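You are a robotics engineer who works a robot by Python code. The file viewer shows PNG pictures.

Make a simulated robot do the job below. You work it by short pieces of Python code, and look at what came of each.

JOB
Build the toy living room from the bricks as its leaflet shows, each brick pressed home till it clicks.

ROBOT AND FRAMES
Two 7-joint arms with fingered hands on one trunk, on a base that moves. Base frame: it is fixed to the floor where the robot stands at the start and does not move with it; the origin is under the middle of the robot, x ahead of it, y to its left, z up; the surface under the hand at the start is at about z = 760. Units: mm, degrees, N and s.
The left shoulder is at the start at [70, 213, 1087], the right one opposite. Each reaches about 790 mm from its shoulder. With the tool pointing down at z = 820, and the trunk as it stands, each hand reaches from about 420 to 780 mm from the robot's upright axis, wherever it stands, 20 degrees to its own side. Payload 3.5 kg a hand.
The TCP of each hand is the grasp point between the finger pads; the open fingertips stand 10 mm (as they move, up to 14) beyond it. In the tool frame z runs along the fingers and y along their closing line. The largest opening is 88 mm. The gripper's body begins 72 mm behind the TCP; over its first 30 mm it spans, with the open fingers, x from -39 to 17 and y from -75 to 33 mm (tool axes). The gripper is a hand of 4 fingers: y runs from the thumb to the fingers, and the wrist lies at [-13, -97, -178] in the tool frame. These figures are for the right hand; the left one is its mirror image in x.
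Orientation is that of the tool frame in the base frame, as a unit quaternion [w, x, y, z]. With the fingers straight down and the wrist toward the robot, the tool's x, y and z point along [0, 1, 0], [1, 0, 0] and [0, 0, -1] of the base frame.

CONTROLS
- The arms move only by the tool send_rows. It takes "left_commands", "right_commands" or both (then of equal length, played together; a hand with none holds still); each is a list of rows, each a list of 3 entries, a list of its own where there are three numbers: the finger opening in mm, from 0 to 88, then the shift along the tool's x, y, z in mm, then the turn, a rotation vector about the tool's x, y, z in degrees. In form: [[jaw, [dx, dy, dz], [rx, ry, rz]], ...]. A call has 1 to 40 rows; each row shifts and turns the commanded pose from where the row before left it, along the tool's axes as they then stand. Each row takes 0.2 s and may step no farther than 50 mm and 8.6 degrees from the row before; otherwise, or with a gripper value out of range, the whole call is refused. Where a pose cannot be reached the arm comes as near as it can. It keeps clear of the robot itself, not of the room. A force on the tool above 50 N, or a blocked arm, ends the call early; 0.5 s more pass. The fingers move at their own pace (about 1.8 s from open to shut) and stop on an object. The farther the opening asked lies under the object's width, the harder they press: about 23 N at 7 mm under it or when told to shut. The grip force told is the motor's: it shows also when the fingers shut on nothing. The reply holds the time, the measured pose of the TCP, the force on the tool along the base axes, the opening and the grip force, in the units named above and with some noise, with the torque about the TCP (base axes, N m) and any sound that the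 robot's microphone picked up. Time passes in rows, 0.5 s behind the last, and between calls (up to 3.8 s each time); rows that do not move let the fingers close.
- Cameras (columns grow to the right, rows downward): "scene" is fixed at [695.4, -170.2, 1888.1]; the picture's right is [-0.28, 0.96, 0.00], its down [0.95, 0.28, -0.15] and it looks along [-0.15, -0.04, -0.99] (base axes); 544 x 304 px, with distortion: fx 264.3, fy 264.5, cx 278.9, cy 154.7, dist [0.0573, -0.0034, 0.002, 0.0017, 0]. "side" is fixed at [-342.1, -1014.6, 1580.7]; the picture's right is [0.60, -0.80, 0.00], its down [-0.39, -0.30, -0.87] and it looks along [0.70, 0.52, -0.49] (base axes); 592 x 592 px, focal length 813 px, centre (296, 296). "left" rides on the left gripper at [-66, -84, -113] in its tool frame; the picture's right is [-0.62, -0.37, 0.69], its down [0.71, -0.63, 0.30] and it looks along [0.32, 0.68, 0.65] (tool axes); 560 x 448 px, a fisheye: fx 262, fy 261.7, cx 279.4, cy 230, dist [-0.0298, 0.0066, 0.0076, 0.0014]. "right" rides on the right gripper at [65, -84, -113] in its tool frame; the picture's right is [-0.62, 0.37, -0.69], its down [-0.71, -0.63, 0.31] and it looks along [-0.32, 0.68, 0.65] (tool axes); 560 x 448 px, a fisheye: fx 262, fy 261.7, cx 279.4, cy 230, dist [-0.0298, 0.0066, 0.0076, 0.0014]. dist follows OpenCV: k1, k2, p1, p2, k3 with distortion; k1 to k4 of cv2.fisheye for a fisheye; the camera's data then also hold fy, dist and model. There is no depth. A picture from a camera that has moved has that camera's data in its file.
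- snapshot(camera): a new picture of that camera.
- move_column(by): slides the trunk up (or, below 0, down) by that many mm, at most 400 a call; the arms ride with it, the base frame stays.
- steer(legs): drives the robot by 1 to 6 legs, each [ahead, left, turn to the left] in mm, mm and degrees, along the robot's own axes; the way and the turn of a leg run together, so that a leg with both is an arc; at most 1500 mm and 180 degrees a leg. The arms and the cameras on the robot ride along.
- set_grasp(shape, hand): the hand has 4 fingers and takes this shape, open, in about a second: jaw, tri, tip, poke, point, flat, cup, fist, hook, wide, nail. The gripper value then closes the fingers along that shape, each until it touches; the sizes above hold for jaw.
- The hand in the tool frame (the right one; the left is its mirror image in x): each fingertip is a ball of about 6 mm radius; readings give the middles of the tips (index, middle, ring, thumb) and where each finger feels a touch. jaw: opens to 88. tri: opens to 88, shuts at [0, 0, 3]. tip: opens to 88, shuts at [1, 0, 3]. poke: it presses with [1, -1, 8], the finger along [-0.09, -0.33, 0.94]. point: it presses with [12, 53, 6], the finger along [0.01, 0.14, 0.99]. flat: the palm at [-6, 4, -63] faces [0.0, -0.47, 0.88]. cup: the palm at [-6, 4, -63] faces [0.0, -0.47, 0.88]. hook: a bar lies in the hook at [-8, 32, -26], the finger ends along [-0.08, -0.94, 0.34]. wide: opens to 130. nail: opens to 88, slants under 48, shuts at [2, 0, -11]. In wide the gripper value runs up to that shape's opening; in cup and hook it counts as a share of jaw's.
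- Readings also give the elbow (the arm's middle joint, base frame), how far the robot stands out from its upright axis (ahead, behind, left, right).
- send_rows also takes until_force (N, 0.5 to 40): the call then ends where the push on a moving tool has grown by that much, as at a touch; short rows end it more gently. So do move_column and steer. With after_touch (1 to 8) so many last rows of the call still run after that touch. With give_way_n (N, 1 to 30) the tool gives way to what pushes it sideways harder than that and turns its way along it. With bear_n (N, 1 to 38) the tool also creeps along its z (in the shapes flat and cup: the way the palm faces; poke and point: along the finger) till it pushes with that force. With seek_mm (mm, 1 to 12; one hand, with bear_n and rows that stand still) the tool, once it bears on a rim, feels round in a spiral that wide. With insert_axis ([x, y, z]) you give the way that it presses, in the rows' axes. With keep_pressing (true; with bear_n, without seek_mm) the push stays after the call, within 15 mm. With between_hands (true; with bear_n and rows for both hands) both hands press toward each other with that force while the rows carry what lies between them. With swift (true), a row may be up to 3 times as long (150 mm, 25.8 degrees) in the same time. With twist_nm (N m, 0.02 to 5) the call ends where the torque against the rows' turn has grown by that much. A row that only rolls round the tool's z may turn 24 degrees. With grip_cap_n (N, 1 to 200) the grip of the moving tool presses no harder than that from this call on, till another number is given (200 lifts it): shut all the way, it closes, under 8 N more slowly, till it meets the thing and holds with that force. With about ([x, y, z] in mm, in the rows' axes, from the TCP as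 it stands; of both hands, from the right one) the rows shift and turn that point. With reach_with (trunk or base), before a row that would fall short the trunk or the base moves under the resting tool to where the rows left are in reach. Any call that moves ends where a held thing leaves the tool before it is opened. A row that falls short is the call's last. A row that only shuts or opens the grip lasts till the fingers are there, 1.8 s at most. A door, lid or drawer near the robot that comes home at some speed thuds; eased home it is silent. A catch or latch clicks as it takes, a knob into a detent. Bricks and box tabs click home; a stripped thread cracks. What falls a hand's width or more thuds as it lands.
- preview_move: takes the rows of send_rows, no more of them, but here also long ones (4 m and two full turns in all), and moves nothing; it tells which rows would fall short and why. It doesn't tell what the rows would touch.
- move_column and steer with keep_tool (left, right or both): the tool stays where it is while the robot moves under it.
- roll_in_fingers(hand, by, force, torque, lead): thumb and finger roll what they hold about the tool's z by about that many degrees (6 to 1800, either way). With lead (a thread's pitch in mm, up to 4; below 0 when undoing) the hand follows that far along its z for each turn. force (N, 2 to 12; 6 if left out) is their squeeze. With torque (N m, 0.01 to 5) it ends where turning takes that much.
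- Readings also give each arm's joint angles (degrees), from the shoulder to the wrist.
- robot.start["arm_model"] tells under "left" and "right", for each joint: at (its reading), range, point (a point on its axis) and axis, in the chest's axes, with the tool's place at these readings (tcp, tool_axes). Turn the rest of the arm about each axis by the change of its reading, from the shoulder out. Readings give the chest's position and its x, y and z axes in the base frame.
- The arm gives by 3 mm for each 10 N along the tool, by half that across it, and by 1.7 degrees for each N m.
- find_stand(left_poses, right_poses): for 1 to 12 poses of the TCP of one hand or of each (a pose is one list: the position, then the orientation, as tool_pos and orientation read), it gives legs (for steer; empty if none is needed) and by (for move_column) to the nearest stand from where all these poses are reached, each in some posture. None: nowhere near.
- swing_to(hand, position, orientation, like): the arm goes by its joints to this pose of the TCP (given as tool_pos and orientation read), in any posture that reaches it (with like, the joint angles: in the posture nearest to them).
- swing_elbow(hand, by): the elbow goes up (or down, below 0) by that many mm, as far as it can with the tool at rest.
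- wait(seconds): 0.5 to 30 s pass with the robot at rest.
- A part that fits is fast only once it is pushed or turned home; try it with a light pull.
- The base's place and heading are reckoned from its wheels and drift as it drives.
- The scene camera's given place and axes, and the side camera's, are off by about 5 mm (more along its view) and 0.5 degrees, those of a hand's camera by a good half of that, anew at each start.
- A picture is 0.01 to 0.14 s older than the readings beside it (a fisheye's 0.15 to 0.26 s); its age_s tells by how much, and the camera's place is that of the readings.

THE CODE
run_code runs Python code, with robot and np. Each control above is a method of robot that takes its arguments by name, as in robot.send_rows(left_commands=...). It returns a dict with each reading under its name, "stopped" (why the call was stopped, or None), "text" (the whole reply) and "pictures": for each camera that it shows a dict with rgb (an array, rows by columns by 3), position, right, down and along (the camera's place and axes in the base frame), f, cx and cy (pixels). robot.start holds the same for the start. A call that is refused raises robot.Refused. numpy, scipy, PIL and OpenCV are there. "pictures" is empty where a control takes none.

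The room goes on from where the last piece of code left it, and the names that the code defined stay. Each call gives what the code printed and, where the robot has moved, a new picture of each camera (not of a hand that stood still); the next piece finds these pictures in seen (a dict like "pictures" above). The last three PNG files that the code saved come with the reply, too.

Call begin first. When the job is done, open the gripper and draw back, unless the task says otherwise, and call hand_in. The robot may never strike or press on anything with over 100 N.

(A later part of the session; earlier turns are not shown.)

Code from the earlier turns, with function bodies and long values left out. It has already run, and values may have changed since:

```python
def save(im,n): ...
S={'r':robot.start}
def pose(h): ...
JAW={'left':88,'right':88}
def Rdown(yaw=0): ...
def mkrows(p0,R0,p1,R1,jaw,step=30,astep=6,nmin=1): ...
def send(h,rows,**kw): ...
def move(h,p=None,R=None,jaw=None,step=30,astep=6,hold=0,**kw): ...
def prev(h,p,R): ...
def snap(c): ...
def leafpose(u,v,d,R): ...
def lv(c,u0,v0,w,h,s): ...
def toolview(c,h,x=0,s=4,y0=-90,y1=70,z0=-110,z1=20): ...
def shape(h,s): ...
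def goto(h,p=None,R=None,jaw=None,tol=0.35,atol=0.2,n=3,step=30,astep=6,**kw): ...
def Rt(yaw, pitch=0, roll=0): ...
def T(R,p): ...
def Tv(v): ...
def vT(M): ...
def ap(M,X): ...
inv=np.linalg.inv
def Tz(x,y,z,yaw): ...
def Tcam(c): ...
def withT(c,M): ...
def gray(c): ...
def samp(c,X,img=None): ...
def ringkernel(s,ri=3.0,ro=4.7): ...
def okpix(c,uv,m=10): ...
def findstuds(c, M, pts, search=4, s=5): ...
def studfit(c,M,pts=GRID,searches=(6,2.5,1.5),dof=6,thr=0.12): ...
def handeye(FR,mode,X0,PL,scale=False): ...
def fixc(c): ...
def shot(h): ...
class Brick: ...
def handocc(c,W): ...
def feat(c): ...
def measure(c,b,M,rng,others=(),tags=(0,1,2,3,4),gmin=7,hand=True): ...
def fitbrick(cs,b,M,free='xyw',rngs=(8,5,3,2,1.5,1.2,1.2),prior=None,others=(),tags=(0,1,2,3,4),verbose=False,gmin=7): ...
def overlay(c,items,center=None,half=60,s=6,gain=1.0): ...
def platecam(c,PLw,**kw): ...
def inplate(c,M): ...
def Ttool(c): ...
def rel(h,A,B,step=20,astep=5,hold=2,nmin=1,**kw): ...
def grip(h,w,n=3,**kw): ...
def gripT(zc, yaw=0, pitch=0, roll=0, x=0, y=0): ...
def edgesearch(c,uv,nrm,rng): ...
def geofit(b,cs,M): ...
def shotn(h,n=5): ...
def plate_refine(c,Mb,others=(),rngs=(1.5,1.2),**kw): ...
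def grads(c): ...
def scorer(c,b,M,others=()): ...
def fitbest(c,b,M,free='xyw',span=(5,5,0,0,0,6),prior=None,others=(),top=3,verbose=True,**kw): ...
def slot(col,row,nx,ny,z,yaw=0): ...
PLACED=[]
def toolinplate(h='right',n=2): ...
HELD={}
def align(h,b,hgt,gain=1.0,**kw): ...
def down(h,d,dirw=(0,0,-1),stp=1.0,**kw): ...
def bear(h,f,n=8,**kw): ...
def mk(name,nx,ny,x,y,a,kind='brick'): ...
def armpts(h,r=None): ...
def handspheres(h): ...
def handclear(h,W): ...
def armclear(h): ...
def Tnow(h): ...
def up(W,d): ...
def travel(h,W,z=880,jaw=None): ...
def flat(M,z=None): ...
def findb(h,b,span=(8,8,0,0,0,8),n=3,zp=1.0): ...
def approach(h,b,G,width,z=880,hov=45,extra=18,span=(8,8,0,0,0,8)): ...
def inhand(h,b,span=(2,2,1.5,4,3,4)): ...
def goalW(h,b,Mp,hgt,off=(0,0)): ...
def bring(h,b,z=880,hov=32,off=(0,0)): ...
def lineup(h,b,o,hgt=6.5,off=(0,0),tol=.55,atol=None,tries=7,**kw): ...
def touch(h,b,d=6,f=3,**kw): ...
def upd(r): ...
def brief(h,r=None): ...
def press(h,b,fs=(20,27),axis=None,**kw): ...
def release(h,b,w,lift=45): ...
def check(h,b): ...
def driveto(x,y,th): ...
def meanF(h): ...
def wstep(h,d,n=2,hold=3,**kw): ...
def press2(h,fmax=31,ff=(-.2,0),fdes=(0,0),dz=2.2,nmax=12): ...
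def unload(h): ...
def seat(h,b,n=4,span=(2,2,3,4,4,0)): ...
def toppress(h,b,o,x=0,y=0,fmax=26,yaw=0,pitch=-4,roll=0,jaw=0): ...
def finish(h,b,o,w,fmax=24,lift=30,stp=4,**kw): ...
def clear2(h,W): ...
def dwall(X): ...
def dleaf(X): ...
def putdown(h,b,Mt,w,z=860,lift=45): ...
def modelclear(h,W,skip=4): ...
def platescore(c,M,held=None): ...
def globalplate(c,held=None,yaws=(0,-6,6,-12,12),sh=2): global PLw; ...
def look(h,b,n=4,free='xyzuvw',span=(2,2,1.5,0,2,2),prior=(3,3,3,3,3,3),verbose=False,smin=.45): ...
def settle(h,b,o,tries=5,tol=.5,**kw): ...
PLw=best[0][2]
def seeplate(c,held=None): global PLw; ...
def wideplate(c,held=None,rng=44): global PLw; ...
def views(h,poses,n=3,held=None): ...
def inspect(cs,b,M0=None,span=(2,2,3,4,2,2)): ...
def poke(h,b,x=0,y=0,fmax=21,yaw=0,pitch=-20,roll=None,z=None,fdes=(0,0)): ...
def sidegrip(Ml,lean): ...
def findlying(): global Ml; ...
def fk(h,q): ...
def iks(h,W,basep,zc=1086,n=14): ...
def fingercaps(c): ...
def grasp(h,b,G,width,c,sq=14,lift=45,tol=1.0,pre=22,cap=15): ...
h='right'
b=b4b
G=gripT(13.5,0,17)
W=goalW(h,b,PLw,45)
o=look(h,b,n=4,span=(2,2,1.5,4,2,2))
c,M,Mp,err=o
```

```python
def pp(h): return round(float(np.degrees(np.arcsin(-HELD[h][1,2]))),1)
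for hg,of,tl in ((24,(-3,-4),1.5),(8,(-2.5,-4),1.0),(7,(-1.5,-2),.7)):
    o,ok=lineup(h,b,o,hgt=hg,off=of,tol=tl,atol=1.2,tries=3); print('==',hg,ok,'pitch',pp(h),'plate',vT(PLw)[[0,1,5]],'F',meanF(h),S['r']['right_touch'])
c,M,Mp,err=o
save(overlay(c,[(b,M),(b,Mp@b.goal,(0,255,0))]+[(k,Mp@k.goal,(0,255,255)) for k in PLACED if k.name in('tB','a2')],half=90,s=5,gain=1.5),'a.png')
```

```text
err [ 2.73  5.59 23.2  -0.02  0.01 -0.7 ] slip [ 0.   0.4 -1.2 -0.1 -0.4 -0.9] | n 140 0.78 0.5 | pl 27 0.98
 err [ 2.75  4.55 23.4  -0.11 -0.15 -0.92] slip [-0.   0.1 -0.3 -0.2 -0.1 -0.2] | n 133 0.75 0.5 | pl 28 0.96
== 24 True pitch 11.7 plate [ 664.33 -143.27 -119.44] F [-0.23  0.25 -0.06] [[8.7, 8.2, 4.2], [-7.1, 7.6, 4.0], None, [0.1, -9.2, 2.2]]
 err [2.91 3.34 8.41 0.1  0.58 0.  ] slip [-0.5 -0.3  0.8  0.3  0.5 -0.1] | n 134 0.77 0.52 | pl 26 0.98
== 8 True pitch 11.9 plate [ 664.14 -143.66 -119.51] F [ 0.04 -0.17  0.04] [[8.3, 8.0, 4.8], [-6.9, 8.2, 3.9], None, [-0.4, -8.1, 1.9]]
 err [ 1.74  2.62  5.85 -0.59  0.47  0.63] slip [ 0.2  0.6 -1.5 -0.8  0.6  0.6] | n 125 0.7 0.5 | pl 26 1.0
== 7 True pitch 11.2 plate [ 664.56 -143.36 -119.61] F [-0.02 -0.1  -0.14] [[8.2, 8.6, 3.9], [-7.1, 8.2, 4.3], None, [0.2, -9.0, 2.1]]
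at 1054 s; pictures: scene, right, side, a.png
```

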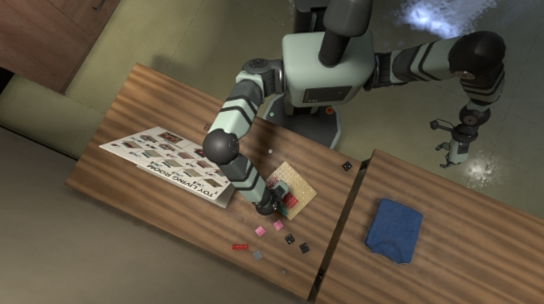

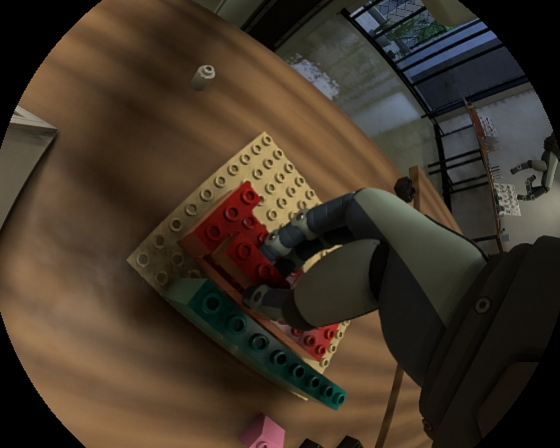

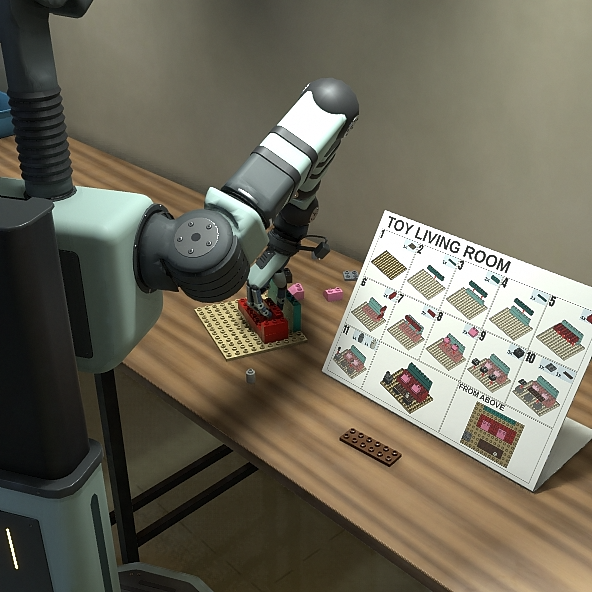

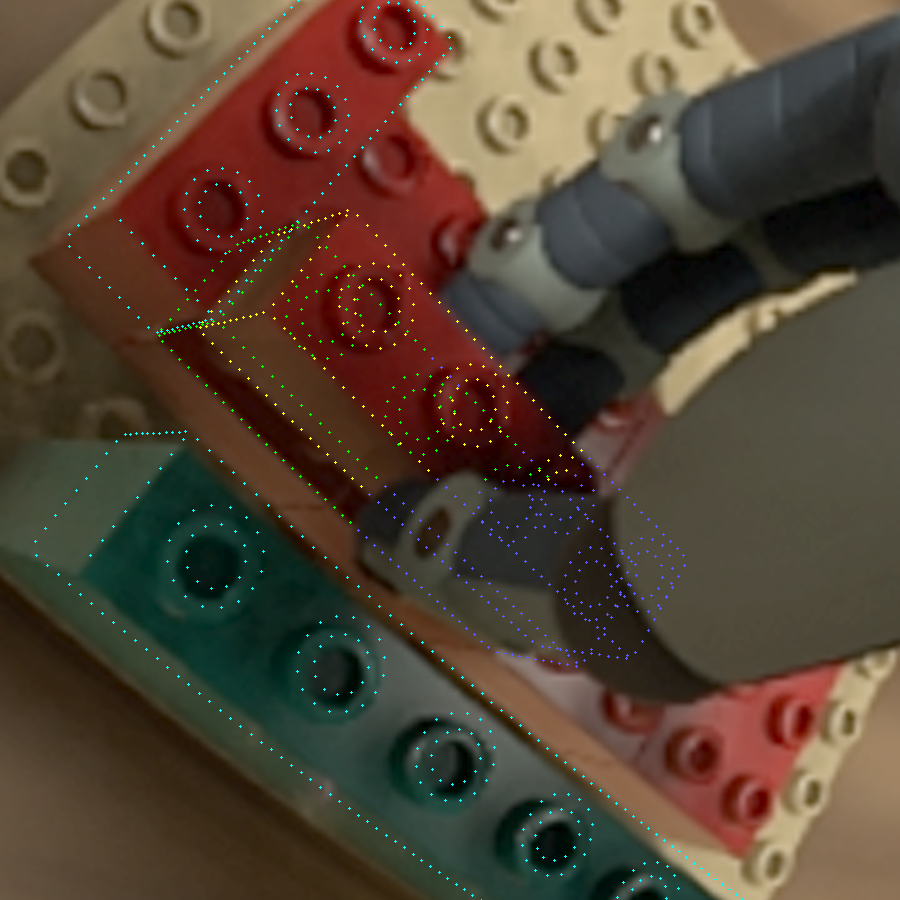

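```python
o,ok=lineup(h,b,o,hgt=6,off=(-.2,0),tol=.5,atol=1.0,tries=5); print('==',ok,'pitch',pp(h),'plate',vT(PLw)[[0,1,5]],'F',meanF(h),S['r']['right_touch'])
c,M,Mp,err=o
save(overlay(c,[(b,M),(b,Mp@b.goal,(0,255,0))]+[(k,Mp@k.goal,(0,255,255)) for k in PLACED if k.name in('tB','a2')],half=70,s=6,gain=1.5),'a.png')
save(overlay(c,[],center=ap(M,[0,0,10]),half=70,s=6,gain=1.5),'b.png')
```

```text
err [ 1.06  0.24  7.03 -0.38 -1.75  0.38] slip [ 1.  -0.5  0.9 -0.6 -1.5  0.2] | n 136 0.76 0.59 | pl 25 1.0
 err [ 0.29 -0.64  7.06  0.11  0.75  1.1 ] slip [-0.7 -0.2  0.8  0.6  0.9  0.7] | n 128 0.73 0.53 | pl 26 1.0
 err [ 1.31 -0.05  5.23 -0.38 -1.16 -0.33] slip [ 0.7  0.2 -0.7 -0.6 -1.1 -0.4] | n 132 0.72 0.56 | pl 26 0.98
 err [-0.21 -0.24  6.21 -0.45  0.15 -0.63] slip [-0.6  0.1 -0.7 -0.2  0.6 -0.3] | n 126 0.78 0.54 | pl 25 1.0
== True pitch 10.3 plate [ 665.27 -142.63 -119.55] F [ 0.05  0.25 -0.02] [[7.5, 7.7, 3.1], [-7.2, 7.5, 3.9], None, [-0.2, -8.2, 2.4]]
at 1056 s; pictures: scene, right, side, a.png, b.png
```

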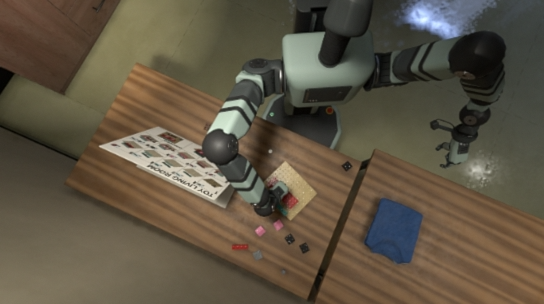

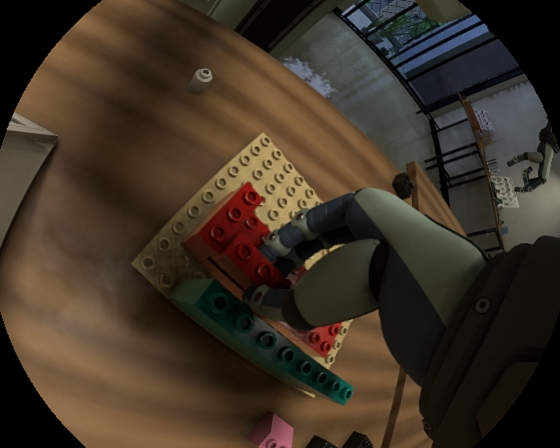

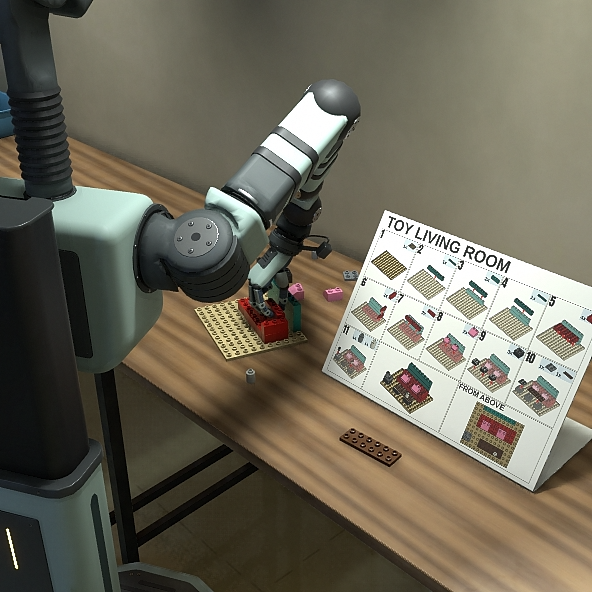

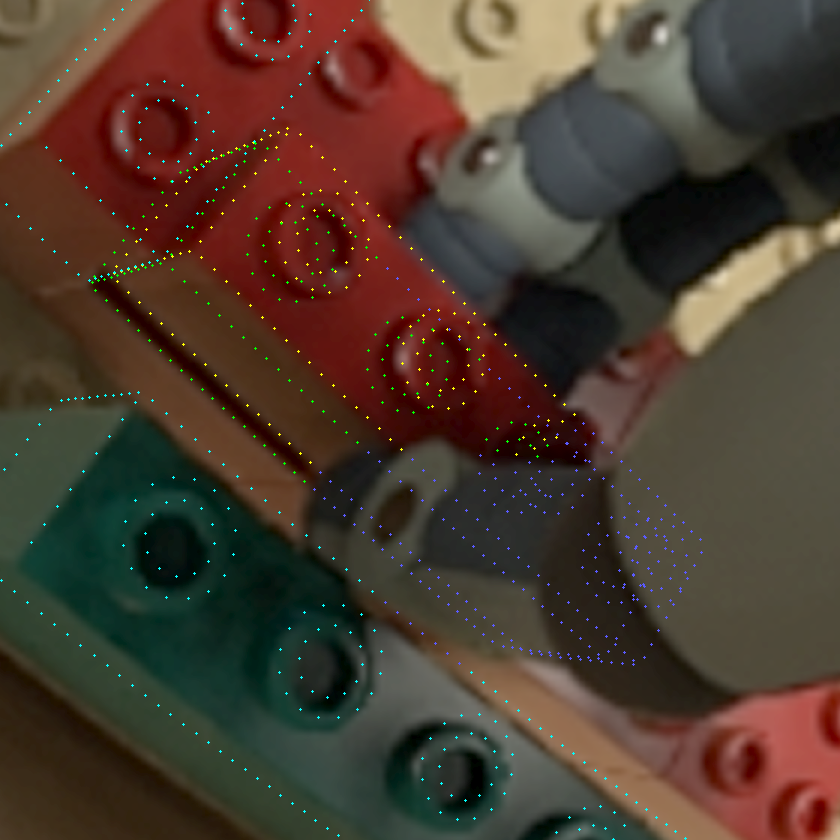

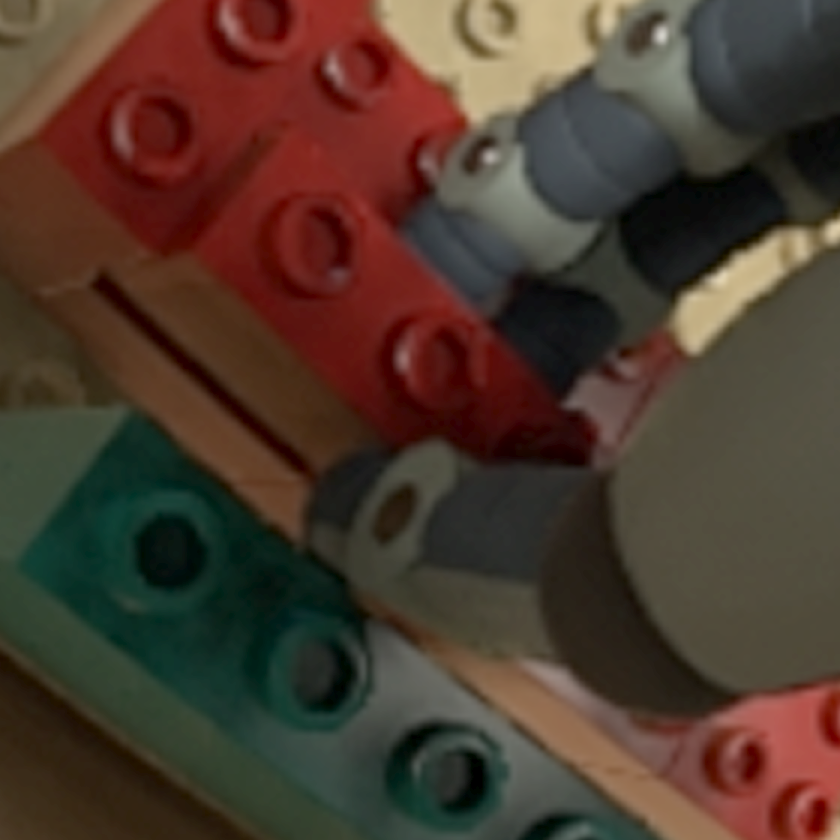

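```python
o=touch(h,b,d=6,f=2); print('pitch',pp(h),'plate',vT(PLw)[[0,1,5]]); grip(h,JAW[h],2); brief(h)
o=look(h,b)
c,M,Mp,err=o
save(overlay(c,[(b,M)],half=70,s=6,gain=1.5),'a.png')
save(overlay(c,[],center=ap(M,[0,0,10]),half=70,s=6,gain=1.5),'b.png')
```

```text
[stopped: stopped in row 6 (right hand): the force on the tool changed by as much as was asked; the comma ]
 F [-0.2, 0.4, 0.7]
 err [ 1.1   0.67  0.9  -1.42 -0.82 -0.8 ] slip [ 0.7  0.4 -0.9 -0.8 -1.1 -0.2] | n 120 0.81 0.56 | pl 26 1.0
pitch 9.5 plate [ 664.23 -144.08 -119.57]
 t 1058.7 p [682.2, -191.7, 802.3] F [0.02, 0.52, -0.91] w 10.3 g 5.3 tips [8.2, 12.2, 2.4] [-0.4, -13.4, 3.6] touch [[7.7, 8.2, 3.9], [-6.7, 7.5, 4.2], None, [0.1, -8.1, 2.1]]
 err [ 1.42  0.54  1.28 -1.43 -1.62 -1.17] slip [ 0.3 -0.2  0.2  0.  -0.8 -0.4] | n 127 0.79 0.57 | pl 25 0.99
at 1059 s; pictures: scene, right, side, a.png, b.png
```

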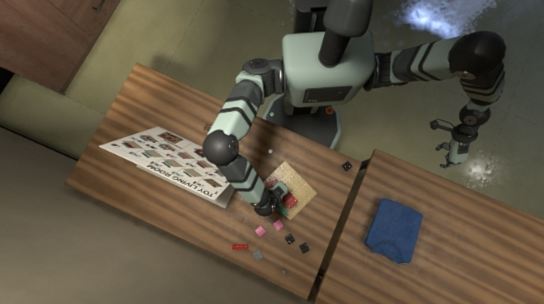

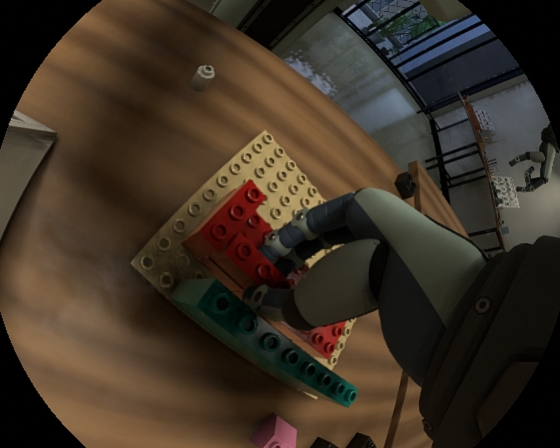

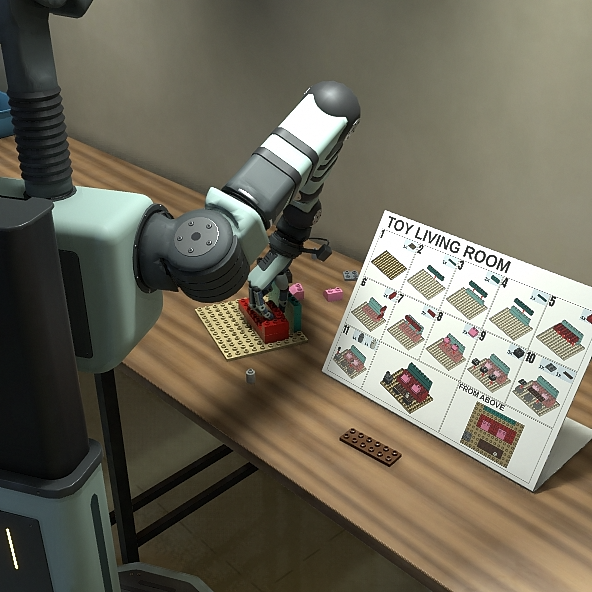

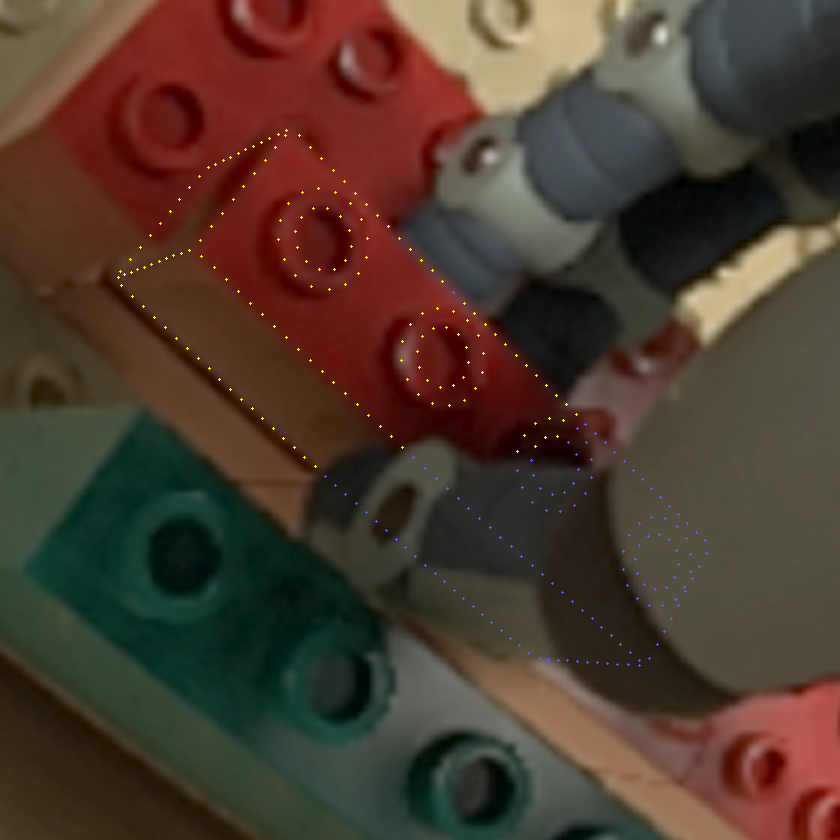

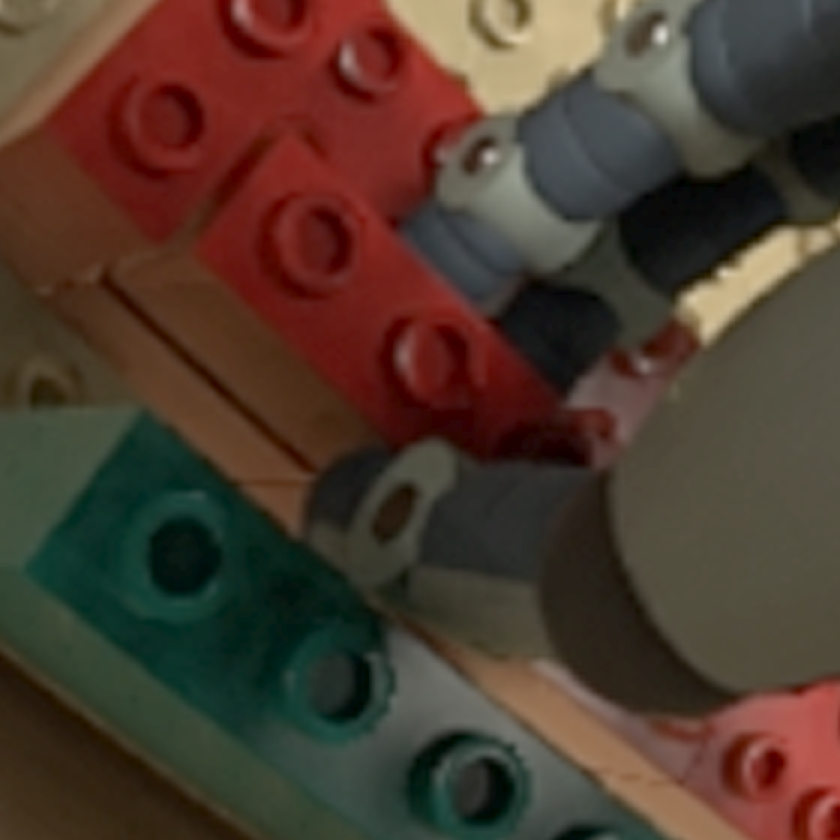

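```python
grip(h,0,3,grip_cap_n=8); brief(h)
ok=press2(h,fmax=13,dz=1.3,nmax=6); brief(h); print(ok)
o=look(h,b,span=(2,2,4,4,2,2)); print('pitch',pp(h),'plate',vT(PLw)[[0,1,5]])
c,M,Mp,err=o
save(overlay(c,[(b,M)],half=70,s=6,gain=1.5),'a.png')
save(overlay(c,[],center=ap(M,[0,0,10]),half=70,s=6,gain=1.5),'b.png')
```

```text
t 1059.6 p [681.9, -191.6, 802.1] F [-0.07, 0.51, 0.2] w 10.3 g 8.0 tips [8.1, 11.1, 3.3] [0.2, -12.3, 3.0] touch [[7.7, 8.1, 4.8], [-8.4, 8.3, 4.0], None, [-0.2, -8.0, 1.8]]
 press [[0.5, -0.6, 1.6], [-0.2, 0.1, 3.7], [1.1, 0.6, 6.3], [0.1, -0.9, 9.0], [-0.2, 0.3, 11.0], [0.0, -0.2, 13.8]] travel 7.6
 t 1066.2 p [680.1, -190.9, 800.3] F [0.0, -0.17, 13.76] w 9.7 g 8.4 tips [8.4, 8.7, 2.9] [-1.1, -14.3, 2.8] touch [[7.5, 7.5, 5.3], [-6.9, 7.2, 3.4], None, [0.0, -10.0, 2.8]]
False
 err [ 2.12  0.58  0.85 -2.71 -3.18 -1.56] slip [ 0.8 -2.   2.7 -1.4 -1.3 -0.4] | n 113 0.8 0.53 | pl 26 1.0
pitch 8.1 plate [ 663.8  -144.46 -119.48]
at 1066 s; pictures: scene, side, a.png, b.png
```

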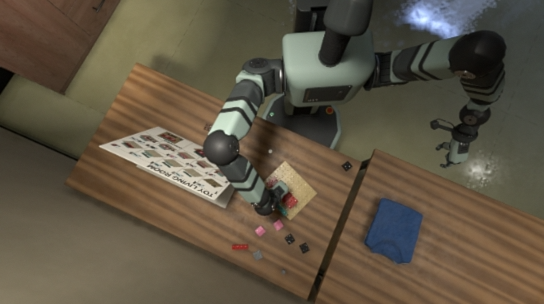

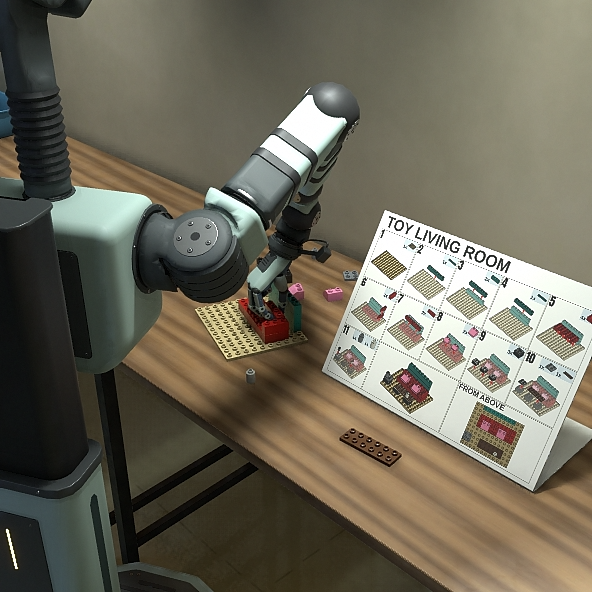

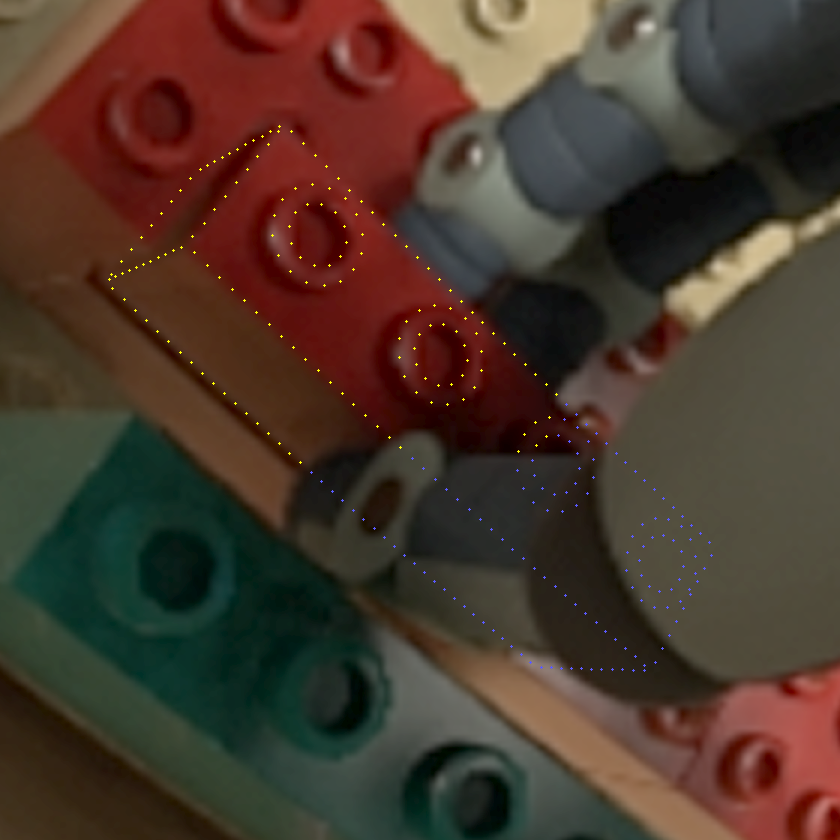

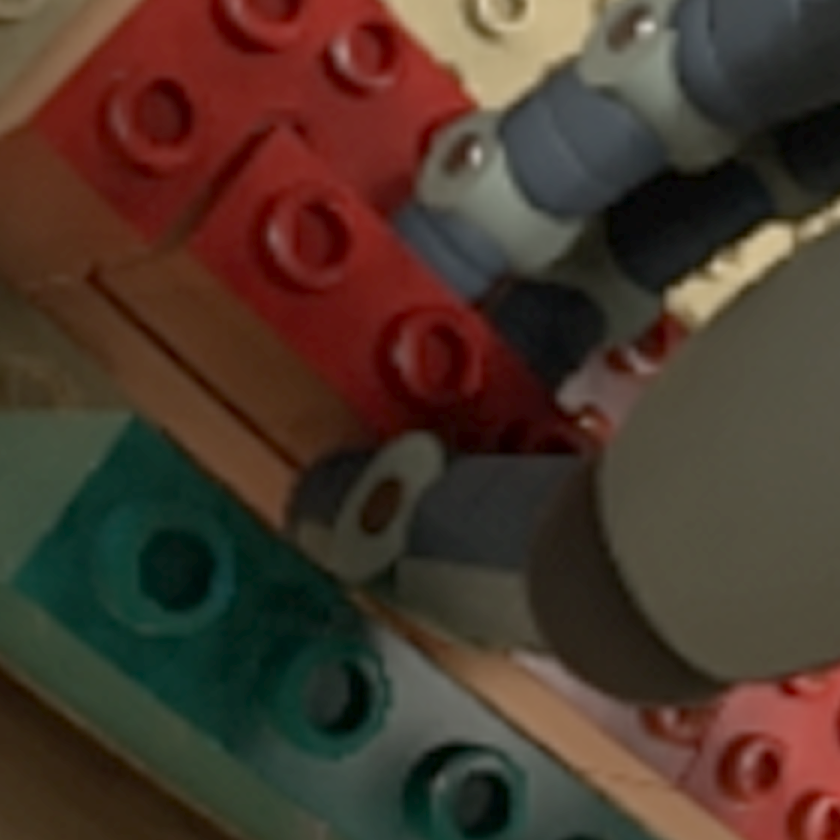

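```python
c=shotn(h,8); Mp,ip=seeplate(c,(b,Ttool(c)@HELD[h])); oth=[(k,Mp@k.goal) for k in PLACED]
def zscan(c,b,Mp,zs=(0,1,2,3,3.85,5),free='xyw',span=(2,2,0,0,0,2)):
    oth=[(k,Mp@k.goal) for k in PLACED if k is not b]
    for z in zs:
        M,info=fitbest(c,b,Mp@Tz(0,0,z,0)@b.goal,free=free,span=span,prior=(3,3,3,3,3,3),others=oth,verbose=False,top=2)
        print('  z',z,vT(inv(Mp@b.goal)@M),'n',info['n'],info['inl'],info['rms'],round(info['score'],3))
zscan(c,b,Mp); zscan(c,b,Mp,free='xyuw')
for k in PLACED:
    if k.name in ('a2','tB','r2'):
        oo=[(j,Mp@j.goal) for j in PLACED if j is not k]+[(b,Ttool(c)@HELD[h])]
        M,info=fitbest(c,k,Mp@k.goal,free='xyw',span=(1,1,0,0,0,2),prior=(3,3,3,3,3,3),others=oo,verbose=False,top=2); print(k.name,vT(inv(Mp@k.goal)@M),info['n'],info['inl'])
save(overlay(c,[(b,Mp@Tz(0,0,3,0)@b.goal)]+[(k,Mp@k.goal,(0,255,255)) for k in PLACED if k.name in('a2','r2')],center=ap(Mp@b.goal,[-20,0,10]),half=45,s=10,gain=1.7),'a.png')
save(overlay(c,[],center=ap(Mp@b.goal,[-20,0,10]),half=45,s=10,gain=1.7),'b.png')
```

```text
z 0 [ 0.86  1.8   0.    0.   -0.   -0.37] n 103 0.57 0.43 0.54
  z 1 [ 0.59  1.07  1.    0.   -0.    0.29] n 109 0.65 0.36 0.556
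  z 2 [ 0.27  0.54  2.    0.   -0.    0.09] n 109 0.71 0.32 0.548
  z 3 [-0.08  0.08  3.    0.   -0.   -0.12] n 112 0.69 0.32 0.55
  z 3.85 [-0.37 -0.31  3.85  0.   -0.   -0.38] n 115 0.59 0.4 0.552
  z 5 [-0.78 -0.73  5.    0.   -0.   -0.41] n 121 0.54 0.4 0.551
  z 0 [ 0.87  0.82  0.02 -2.86 -0.01 -0.29] n 100 0.73 0.34 0.542
  z 1 [ 0.56  0.62  1.01 -2.21  0.   -0.1 ] n 123 0.75 0.36 0.587
  z 2 [ 0.22  0.26  2.01 -1.64 -0.   -0.19] n 123 0.69 0.39 0.583
  z 3 [-0.11 -0.07  3.   -1.09  0.   -0.25] n 118 0.61 0.42 0.579
  z 3.85 [-0.43 -0.32  3.85 -0.79 -0.   -0.13] n 122 0.59 0.42 0.571
  z 5 [-0.96 -0.67  5.   -0.46 -0.01 -0.1 ] n 124 0.48 0.44 0.556
tB [ 0.05  1.36 -0.   -0.    0.   -0.01] 336 0.64
r2 [ 0.42  0.32  0.    0.    0.   -0.25] 69 0.78
a2 [ 0.21  0.23  0.    0.    0.   -2.08] 140 0.76
at 1066 s; pictures: a.png, b.png
```

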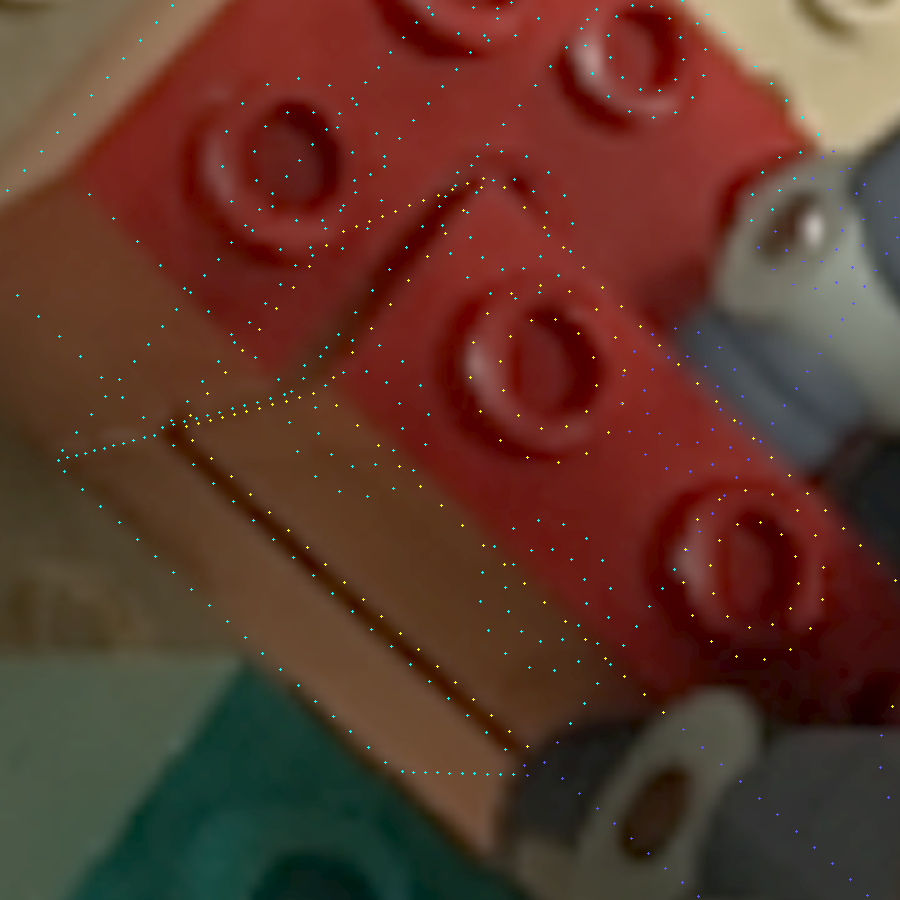

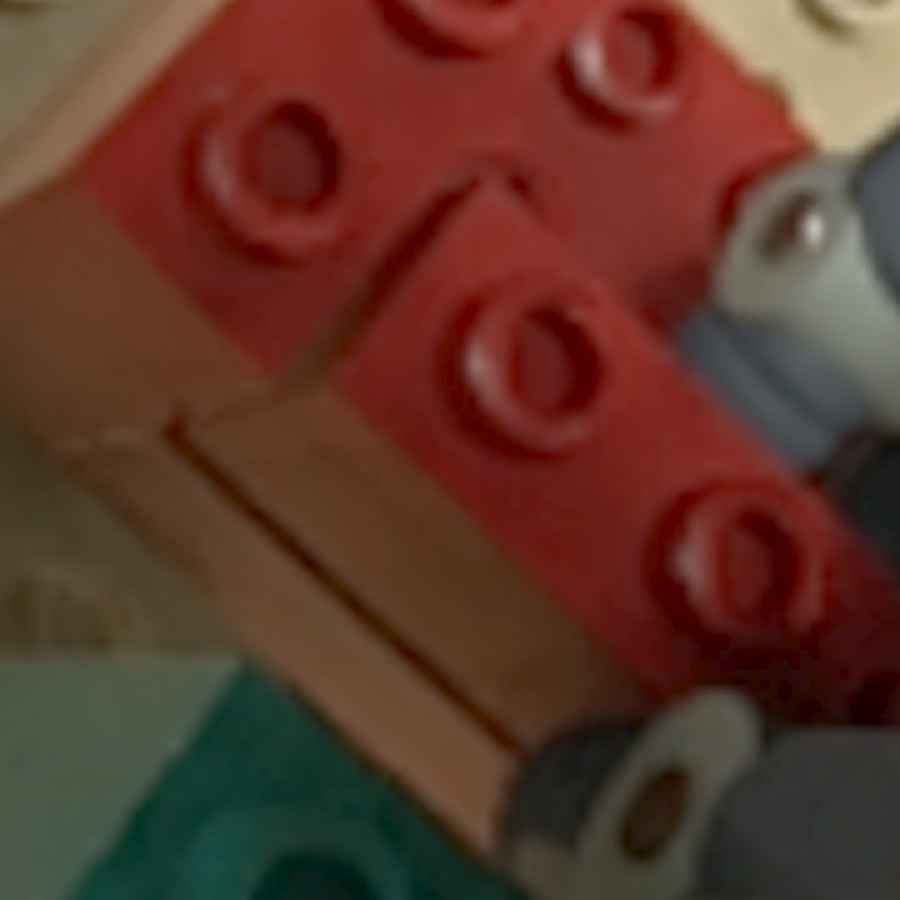

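```python
grip(h,0,3,grip_cap_n=12); brief(h)
ok=press2(h,fmax=21,dz=1.3,nmax=6); brief(h); print(ok)
c=shotn(h,6); Mp,ip=seeplate(c,(b,Ttool(c)@HELD[h])); zscan(c,b,Mp,zs=(0,1.5,3),free='xyuw')
print('tips in brick',ap(inv(Mp@b.goal)@Ttool(c),c['tips'][[0,1,3]]).ravel())
save(overlay(c,[],center=ap(Mp@b.goal,[0,0,10]),half=70,s=6,gain=1.5),'b.png')
```

```text
t 1066.9 p [679.9, -191.1, 799.4] F [0.12, -0.77, 13.79] w 10.1 g 11.8 tips [7.8, 9.0, 3.7] [-0.8, -13.3, 3.0] touch [[6.9, 8.2, 5.3], [-7.1, 7.5, 4.1], None, [-0.9, -9.0, 2.2]]
 press [[0.3, -1.6, 14.1], [0.4, -1.6, 16.9], [-0.2, -1.0, 19.8], [0.5, -0.0, 20.3], [-0.2, -0.2, 20.0], [-0.8, -0.7, 22.8]] travel 5.9
 t 1073.5 p [679.4, -191.8, 798.9] F [-0.82, -0.66, 22.8] w 11.2 g 12.6 tips [6.2, 8.0, 1.8] [-1.1, -14.1, 2.7] touch [[6.2, 8.0, 5.1], [-7.5, 7.3, 2.8], None, [-1.7, -10.6, 1.3]]
False
  z 0 [ 0.5   0.49  0.01 -1.9  -0.    0.24] n 102 0.59 0.37 0.543
  z 1.5 [-0.    0.32  1.5  -0.49 -0.01  0.08] n 119 0.6 0.39 0.586
  z 3 [-0.6  -0.21  3.   -0.08 -0.    0.01] n 119 0.59 0.39 0.568
tips in brick [ -7.06  11.22   9.82   5.75  11.83   9.39  -0.16 -10.81  12.93]
at 1074 s; pictures: scene, side, b.png
```

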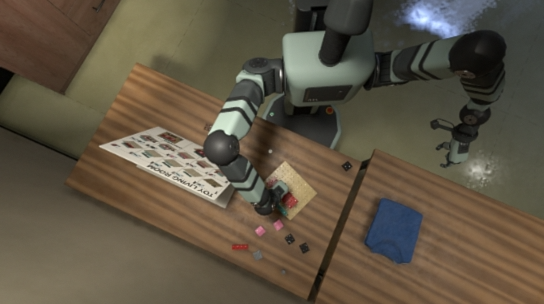

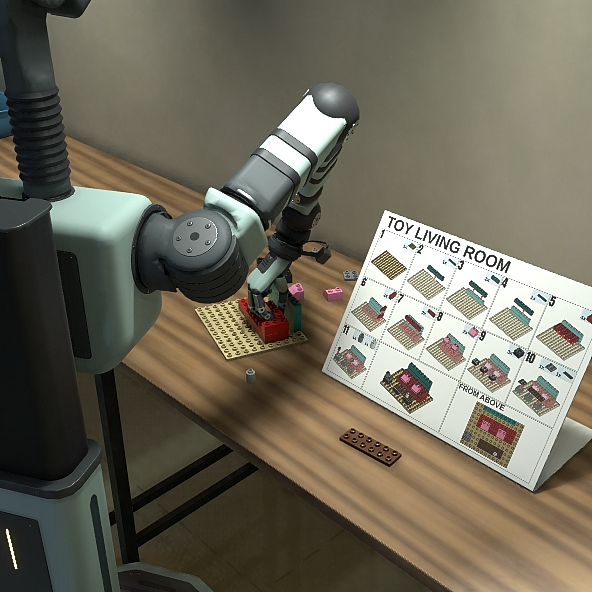

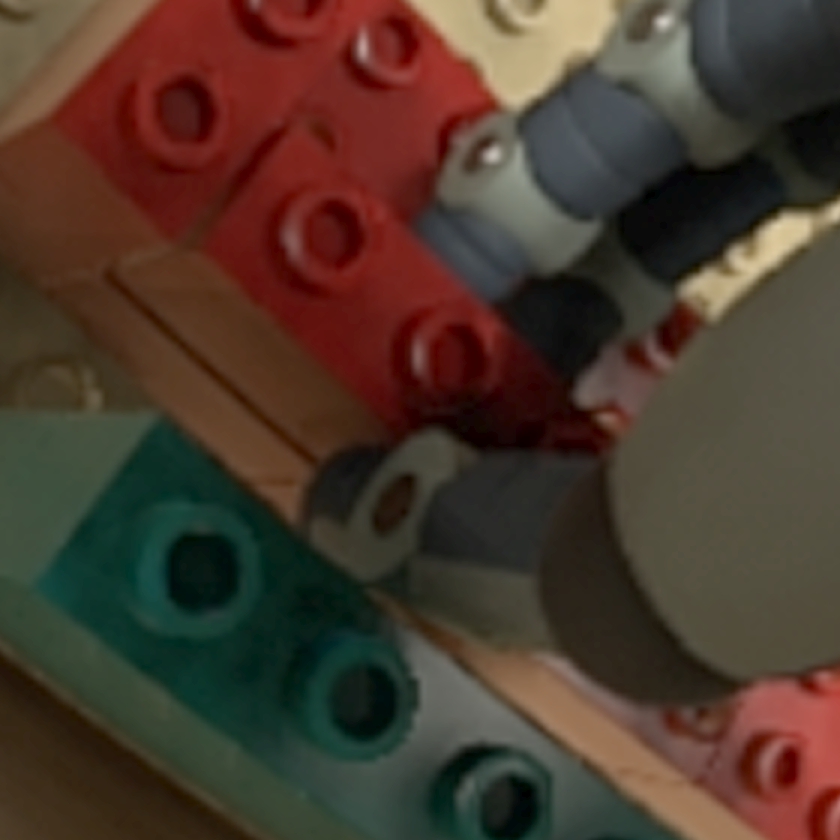

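```python
unload(h); brief(h)
fr=PLw[:3,:3]@np.array([0,-1.,0])
JAW[h]=18; wstep(h,fr*1.2,n=2,hold=4); brief(h)
r=down(h,-30,stp=3,until_force=3); grip(h,18,1); HELD[h]=None
o=seat(h,b); zscan(o[0],b,o[2],zs=(0,1.5,3),free='xyuw')
save(overlay(o[0],[(b,o[1])],half=70,s=6,gain=1.5),'a.png')
```

```text
unloaded 2 [-0.12  1.32  1.59]
 t 1075.7 p [681.2, -194.4, 800.4] F [-0.12, 1.32, 1.59] w 10.1 g 11.9 tips [6.6, 9.8, 2.8] [-1.0, -12.9, 2.8] touch [[6.3, 7.5, 4.2], [-6.6, 7.1, 3.2], None, [-1.2, -9.4, 2.0]]
  HEARD pop 1078.0
 t 1078.0 p [680.7, -192.8, 801.6] F [0.56, -0.27, 6.02] w 17.3 g 0.0 tips [7.1, 13.1, 3.1] [-0.5, -16.3, 3.1] touch [[4.3, 13.7, 10.4], [-11.0, 12.3, 10.4], None, [0.5, -10.3, 2.4]]
 SEAT b4b [-0.95 -1.28  2.04 -3.18  1.61  0.53] 149 0.54 plate [ 663.93 -145.9   759.31 -119.52] (27, 27) (81, 0.94)
  z 0 [ 0.46 -0.08  0.01 -2.12  0.    0.29] n 116 0.72 0.38 0.53
  z 1.5 [ 0.03  0.39  1.5   0.63 -0.    0.11] n 142 0.7 0.36 0.537
  z 3 [-0.5  -0.04  3.    0.9  -0.    0.13] n 141 0.7 0.36 0.511
at 1081 s; pictures: scene, right, side, a.png
```

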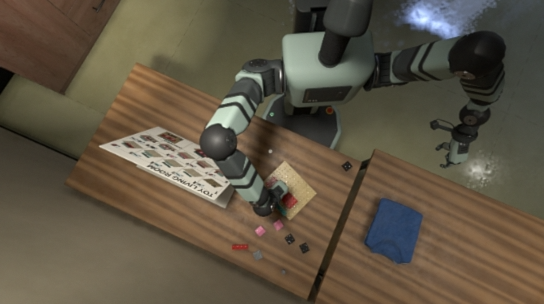

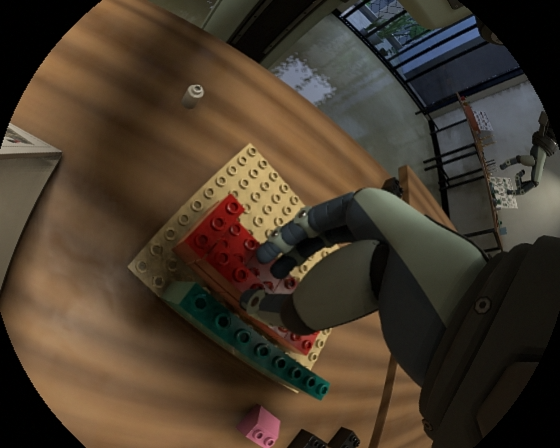

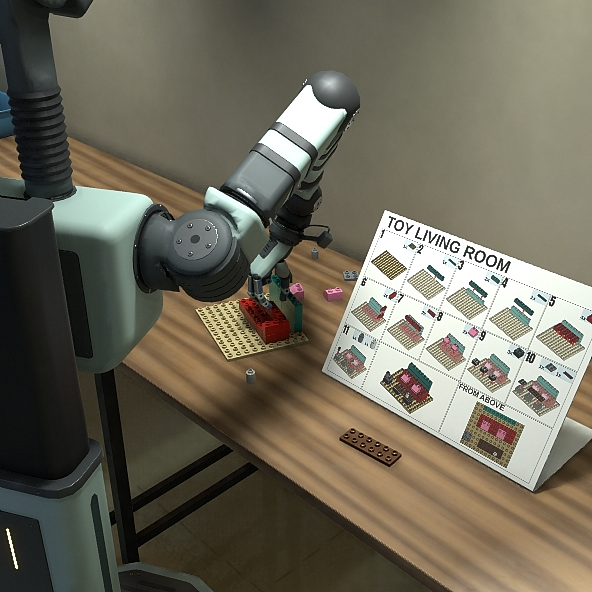

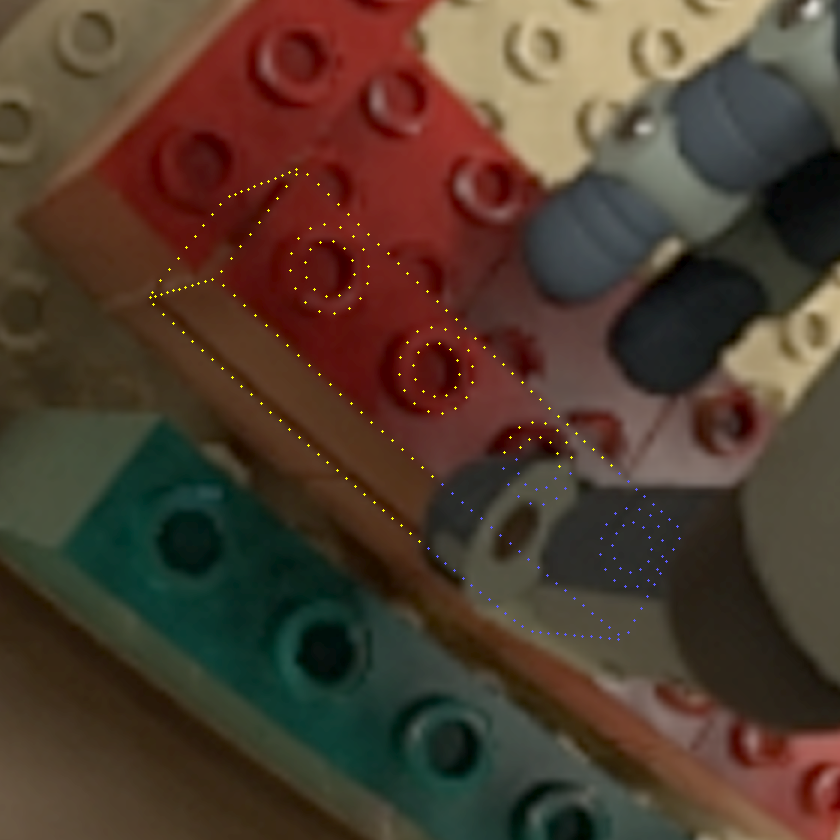

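```python
print(robot.start['text'][:1500] if 'text' in robot.start else robot.start.keys())
down(h,-25,stp=8); grip(h,60,4)
cs=views(h,[(-30,20,110,180,5),(-30,70,105,180,-12),(-20,-20,100,150,5),(-30,10,100,120,0)],n=4,held=b)
ims=[]
for c in cs:
    ims.append(overlay(c,[],center=np.array([20,50,35.]),half=90,s=4,gain=1.5))
save(np.vstack([np.hstack(ims[:2]),np.hstack(ims[2:])]),'a.png')
for k in PLACED[:4]+[b]:
    inspect(cs,k,M0=k.goal)
```

```text
time_s: 0.0
left_tool_pos: [524.4, 106.0, 1041.5]
left_orientation: [-0.001, 0.707, 0.707, -0.001]
left_contact_force: [0.4, 0.2, -0.2]
left_moment: [-0.02, 0.0, 0.01]
left_grip_width: 87.5
left_grasp_force: 0.0
left_shape: jaw
left_fingertips: [[-4.9, 48.9, 1.6], [9.0, 49.2, 3.0], [22.8, 50.5, 0.1], [0.7, -51.1, 0.7]]
left_joint angles: [161.8, 3.2, 24.8, 108.5, 23.1, -17.9, 4.8]
left_elbow: [187.4, 219.4, 1357.0]
right_tool_pos: [431.3, -363.4, 1024.4]
right_orientation: [0.0, 0.707, 0.707, 0.0]
right_contact_force: [-0.6, -0.1, 1.0]
right_moment: [0.04, -0.01, 0.0]
right_grip_width: 87.5
right_grasp_force: 0.0
right_shape: jaw
right_fingertips: [[4.9, 48.9, 2.4], [-9.6, 49.3, 2.5], [-22.8, 49.7, -0.1], [-0.1, -49.3, 1.4]]
right_joint angles: [169.9, 1.1, -41.1, 123.2, -29.4, -15.2, -22.9]
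right_elbow: [142.9, -236.5, 1373.9]
trunk travel left (down, up): [-650.0, 190.0]
robot x, y, heading: [-2.5, -0.8, -0.1]
stands out: [587.0, 265.0, 278.0, 423.0]
chest position: [2.7, -0.8, 1086.7]
chest axes: [[1.0, 0.0, -0.0024], [0.0, 1.0, 0.0007], [0.0024, -0.0007, 1.0]]
 INSPECT tealA [-0.06 -0.03  0.71 -4.    0.27  0.  ] n 315 0.87 0.51
 INSPECT t4a [ 0.01  0.49  0.35 -3.61  1.66 -1.29] n 103 0.77 0.44
 INSPECT t4b [ 0.21  0.36  3.66 -2.84 -1.01 -1.53] n 108 0.77 0.37
 INSPECT tB [-0.08  1.17  0.22 -2.53  0.36  0.19] n 1499 0.73 0.65
 INSPECT b4b [-0.15 -0.11  2.77  0.15 -0.6  -0.  ] n 885 0.86 0.6
at 1092 s; pictures: scene, right, side, a.png
```

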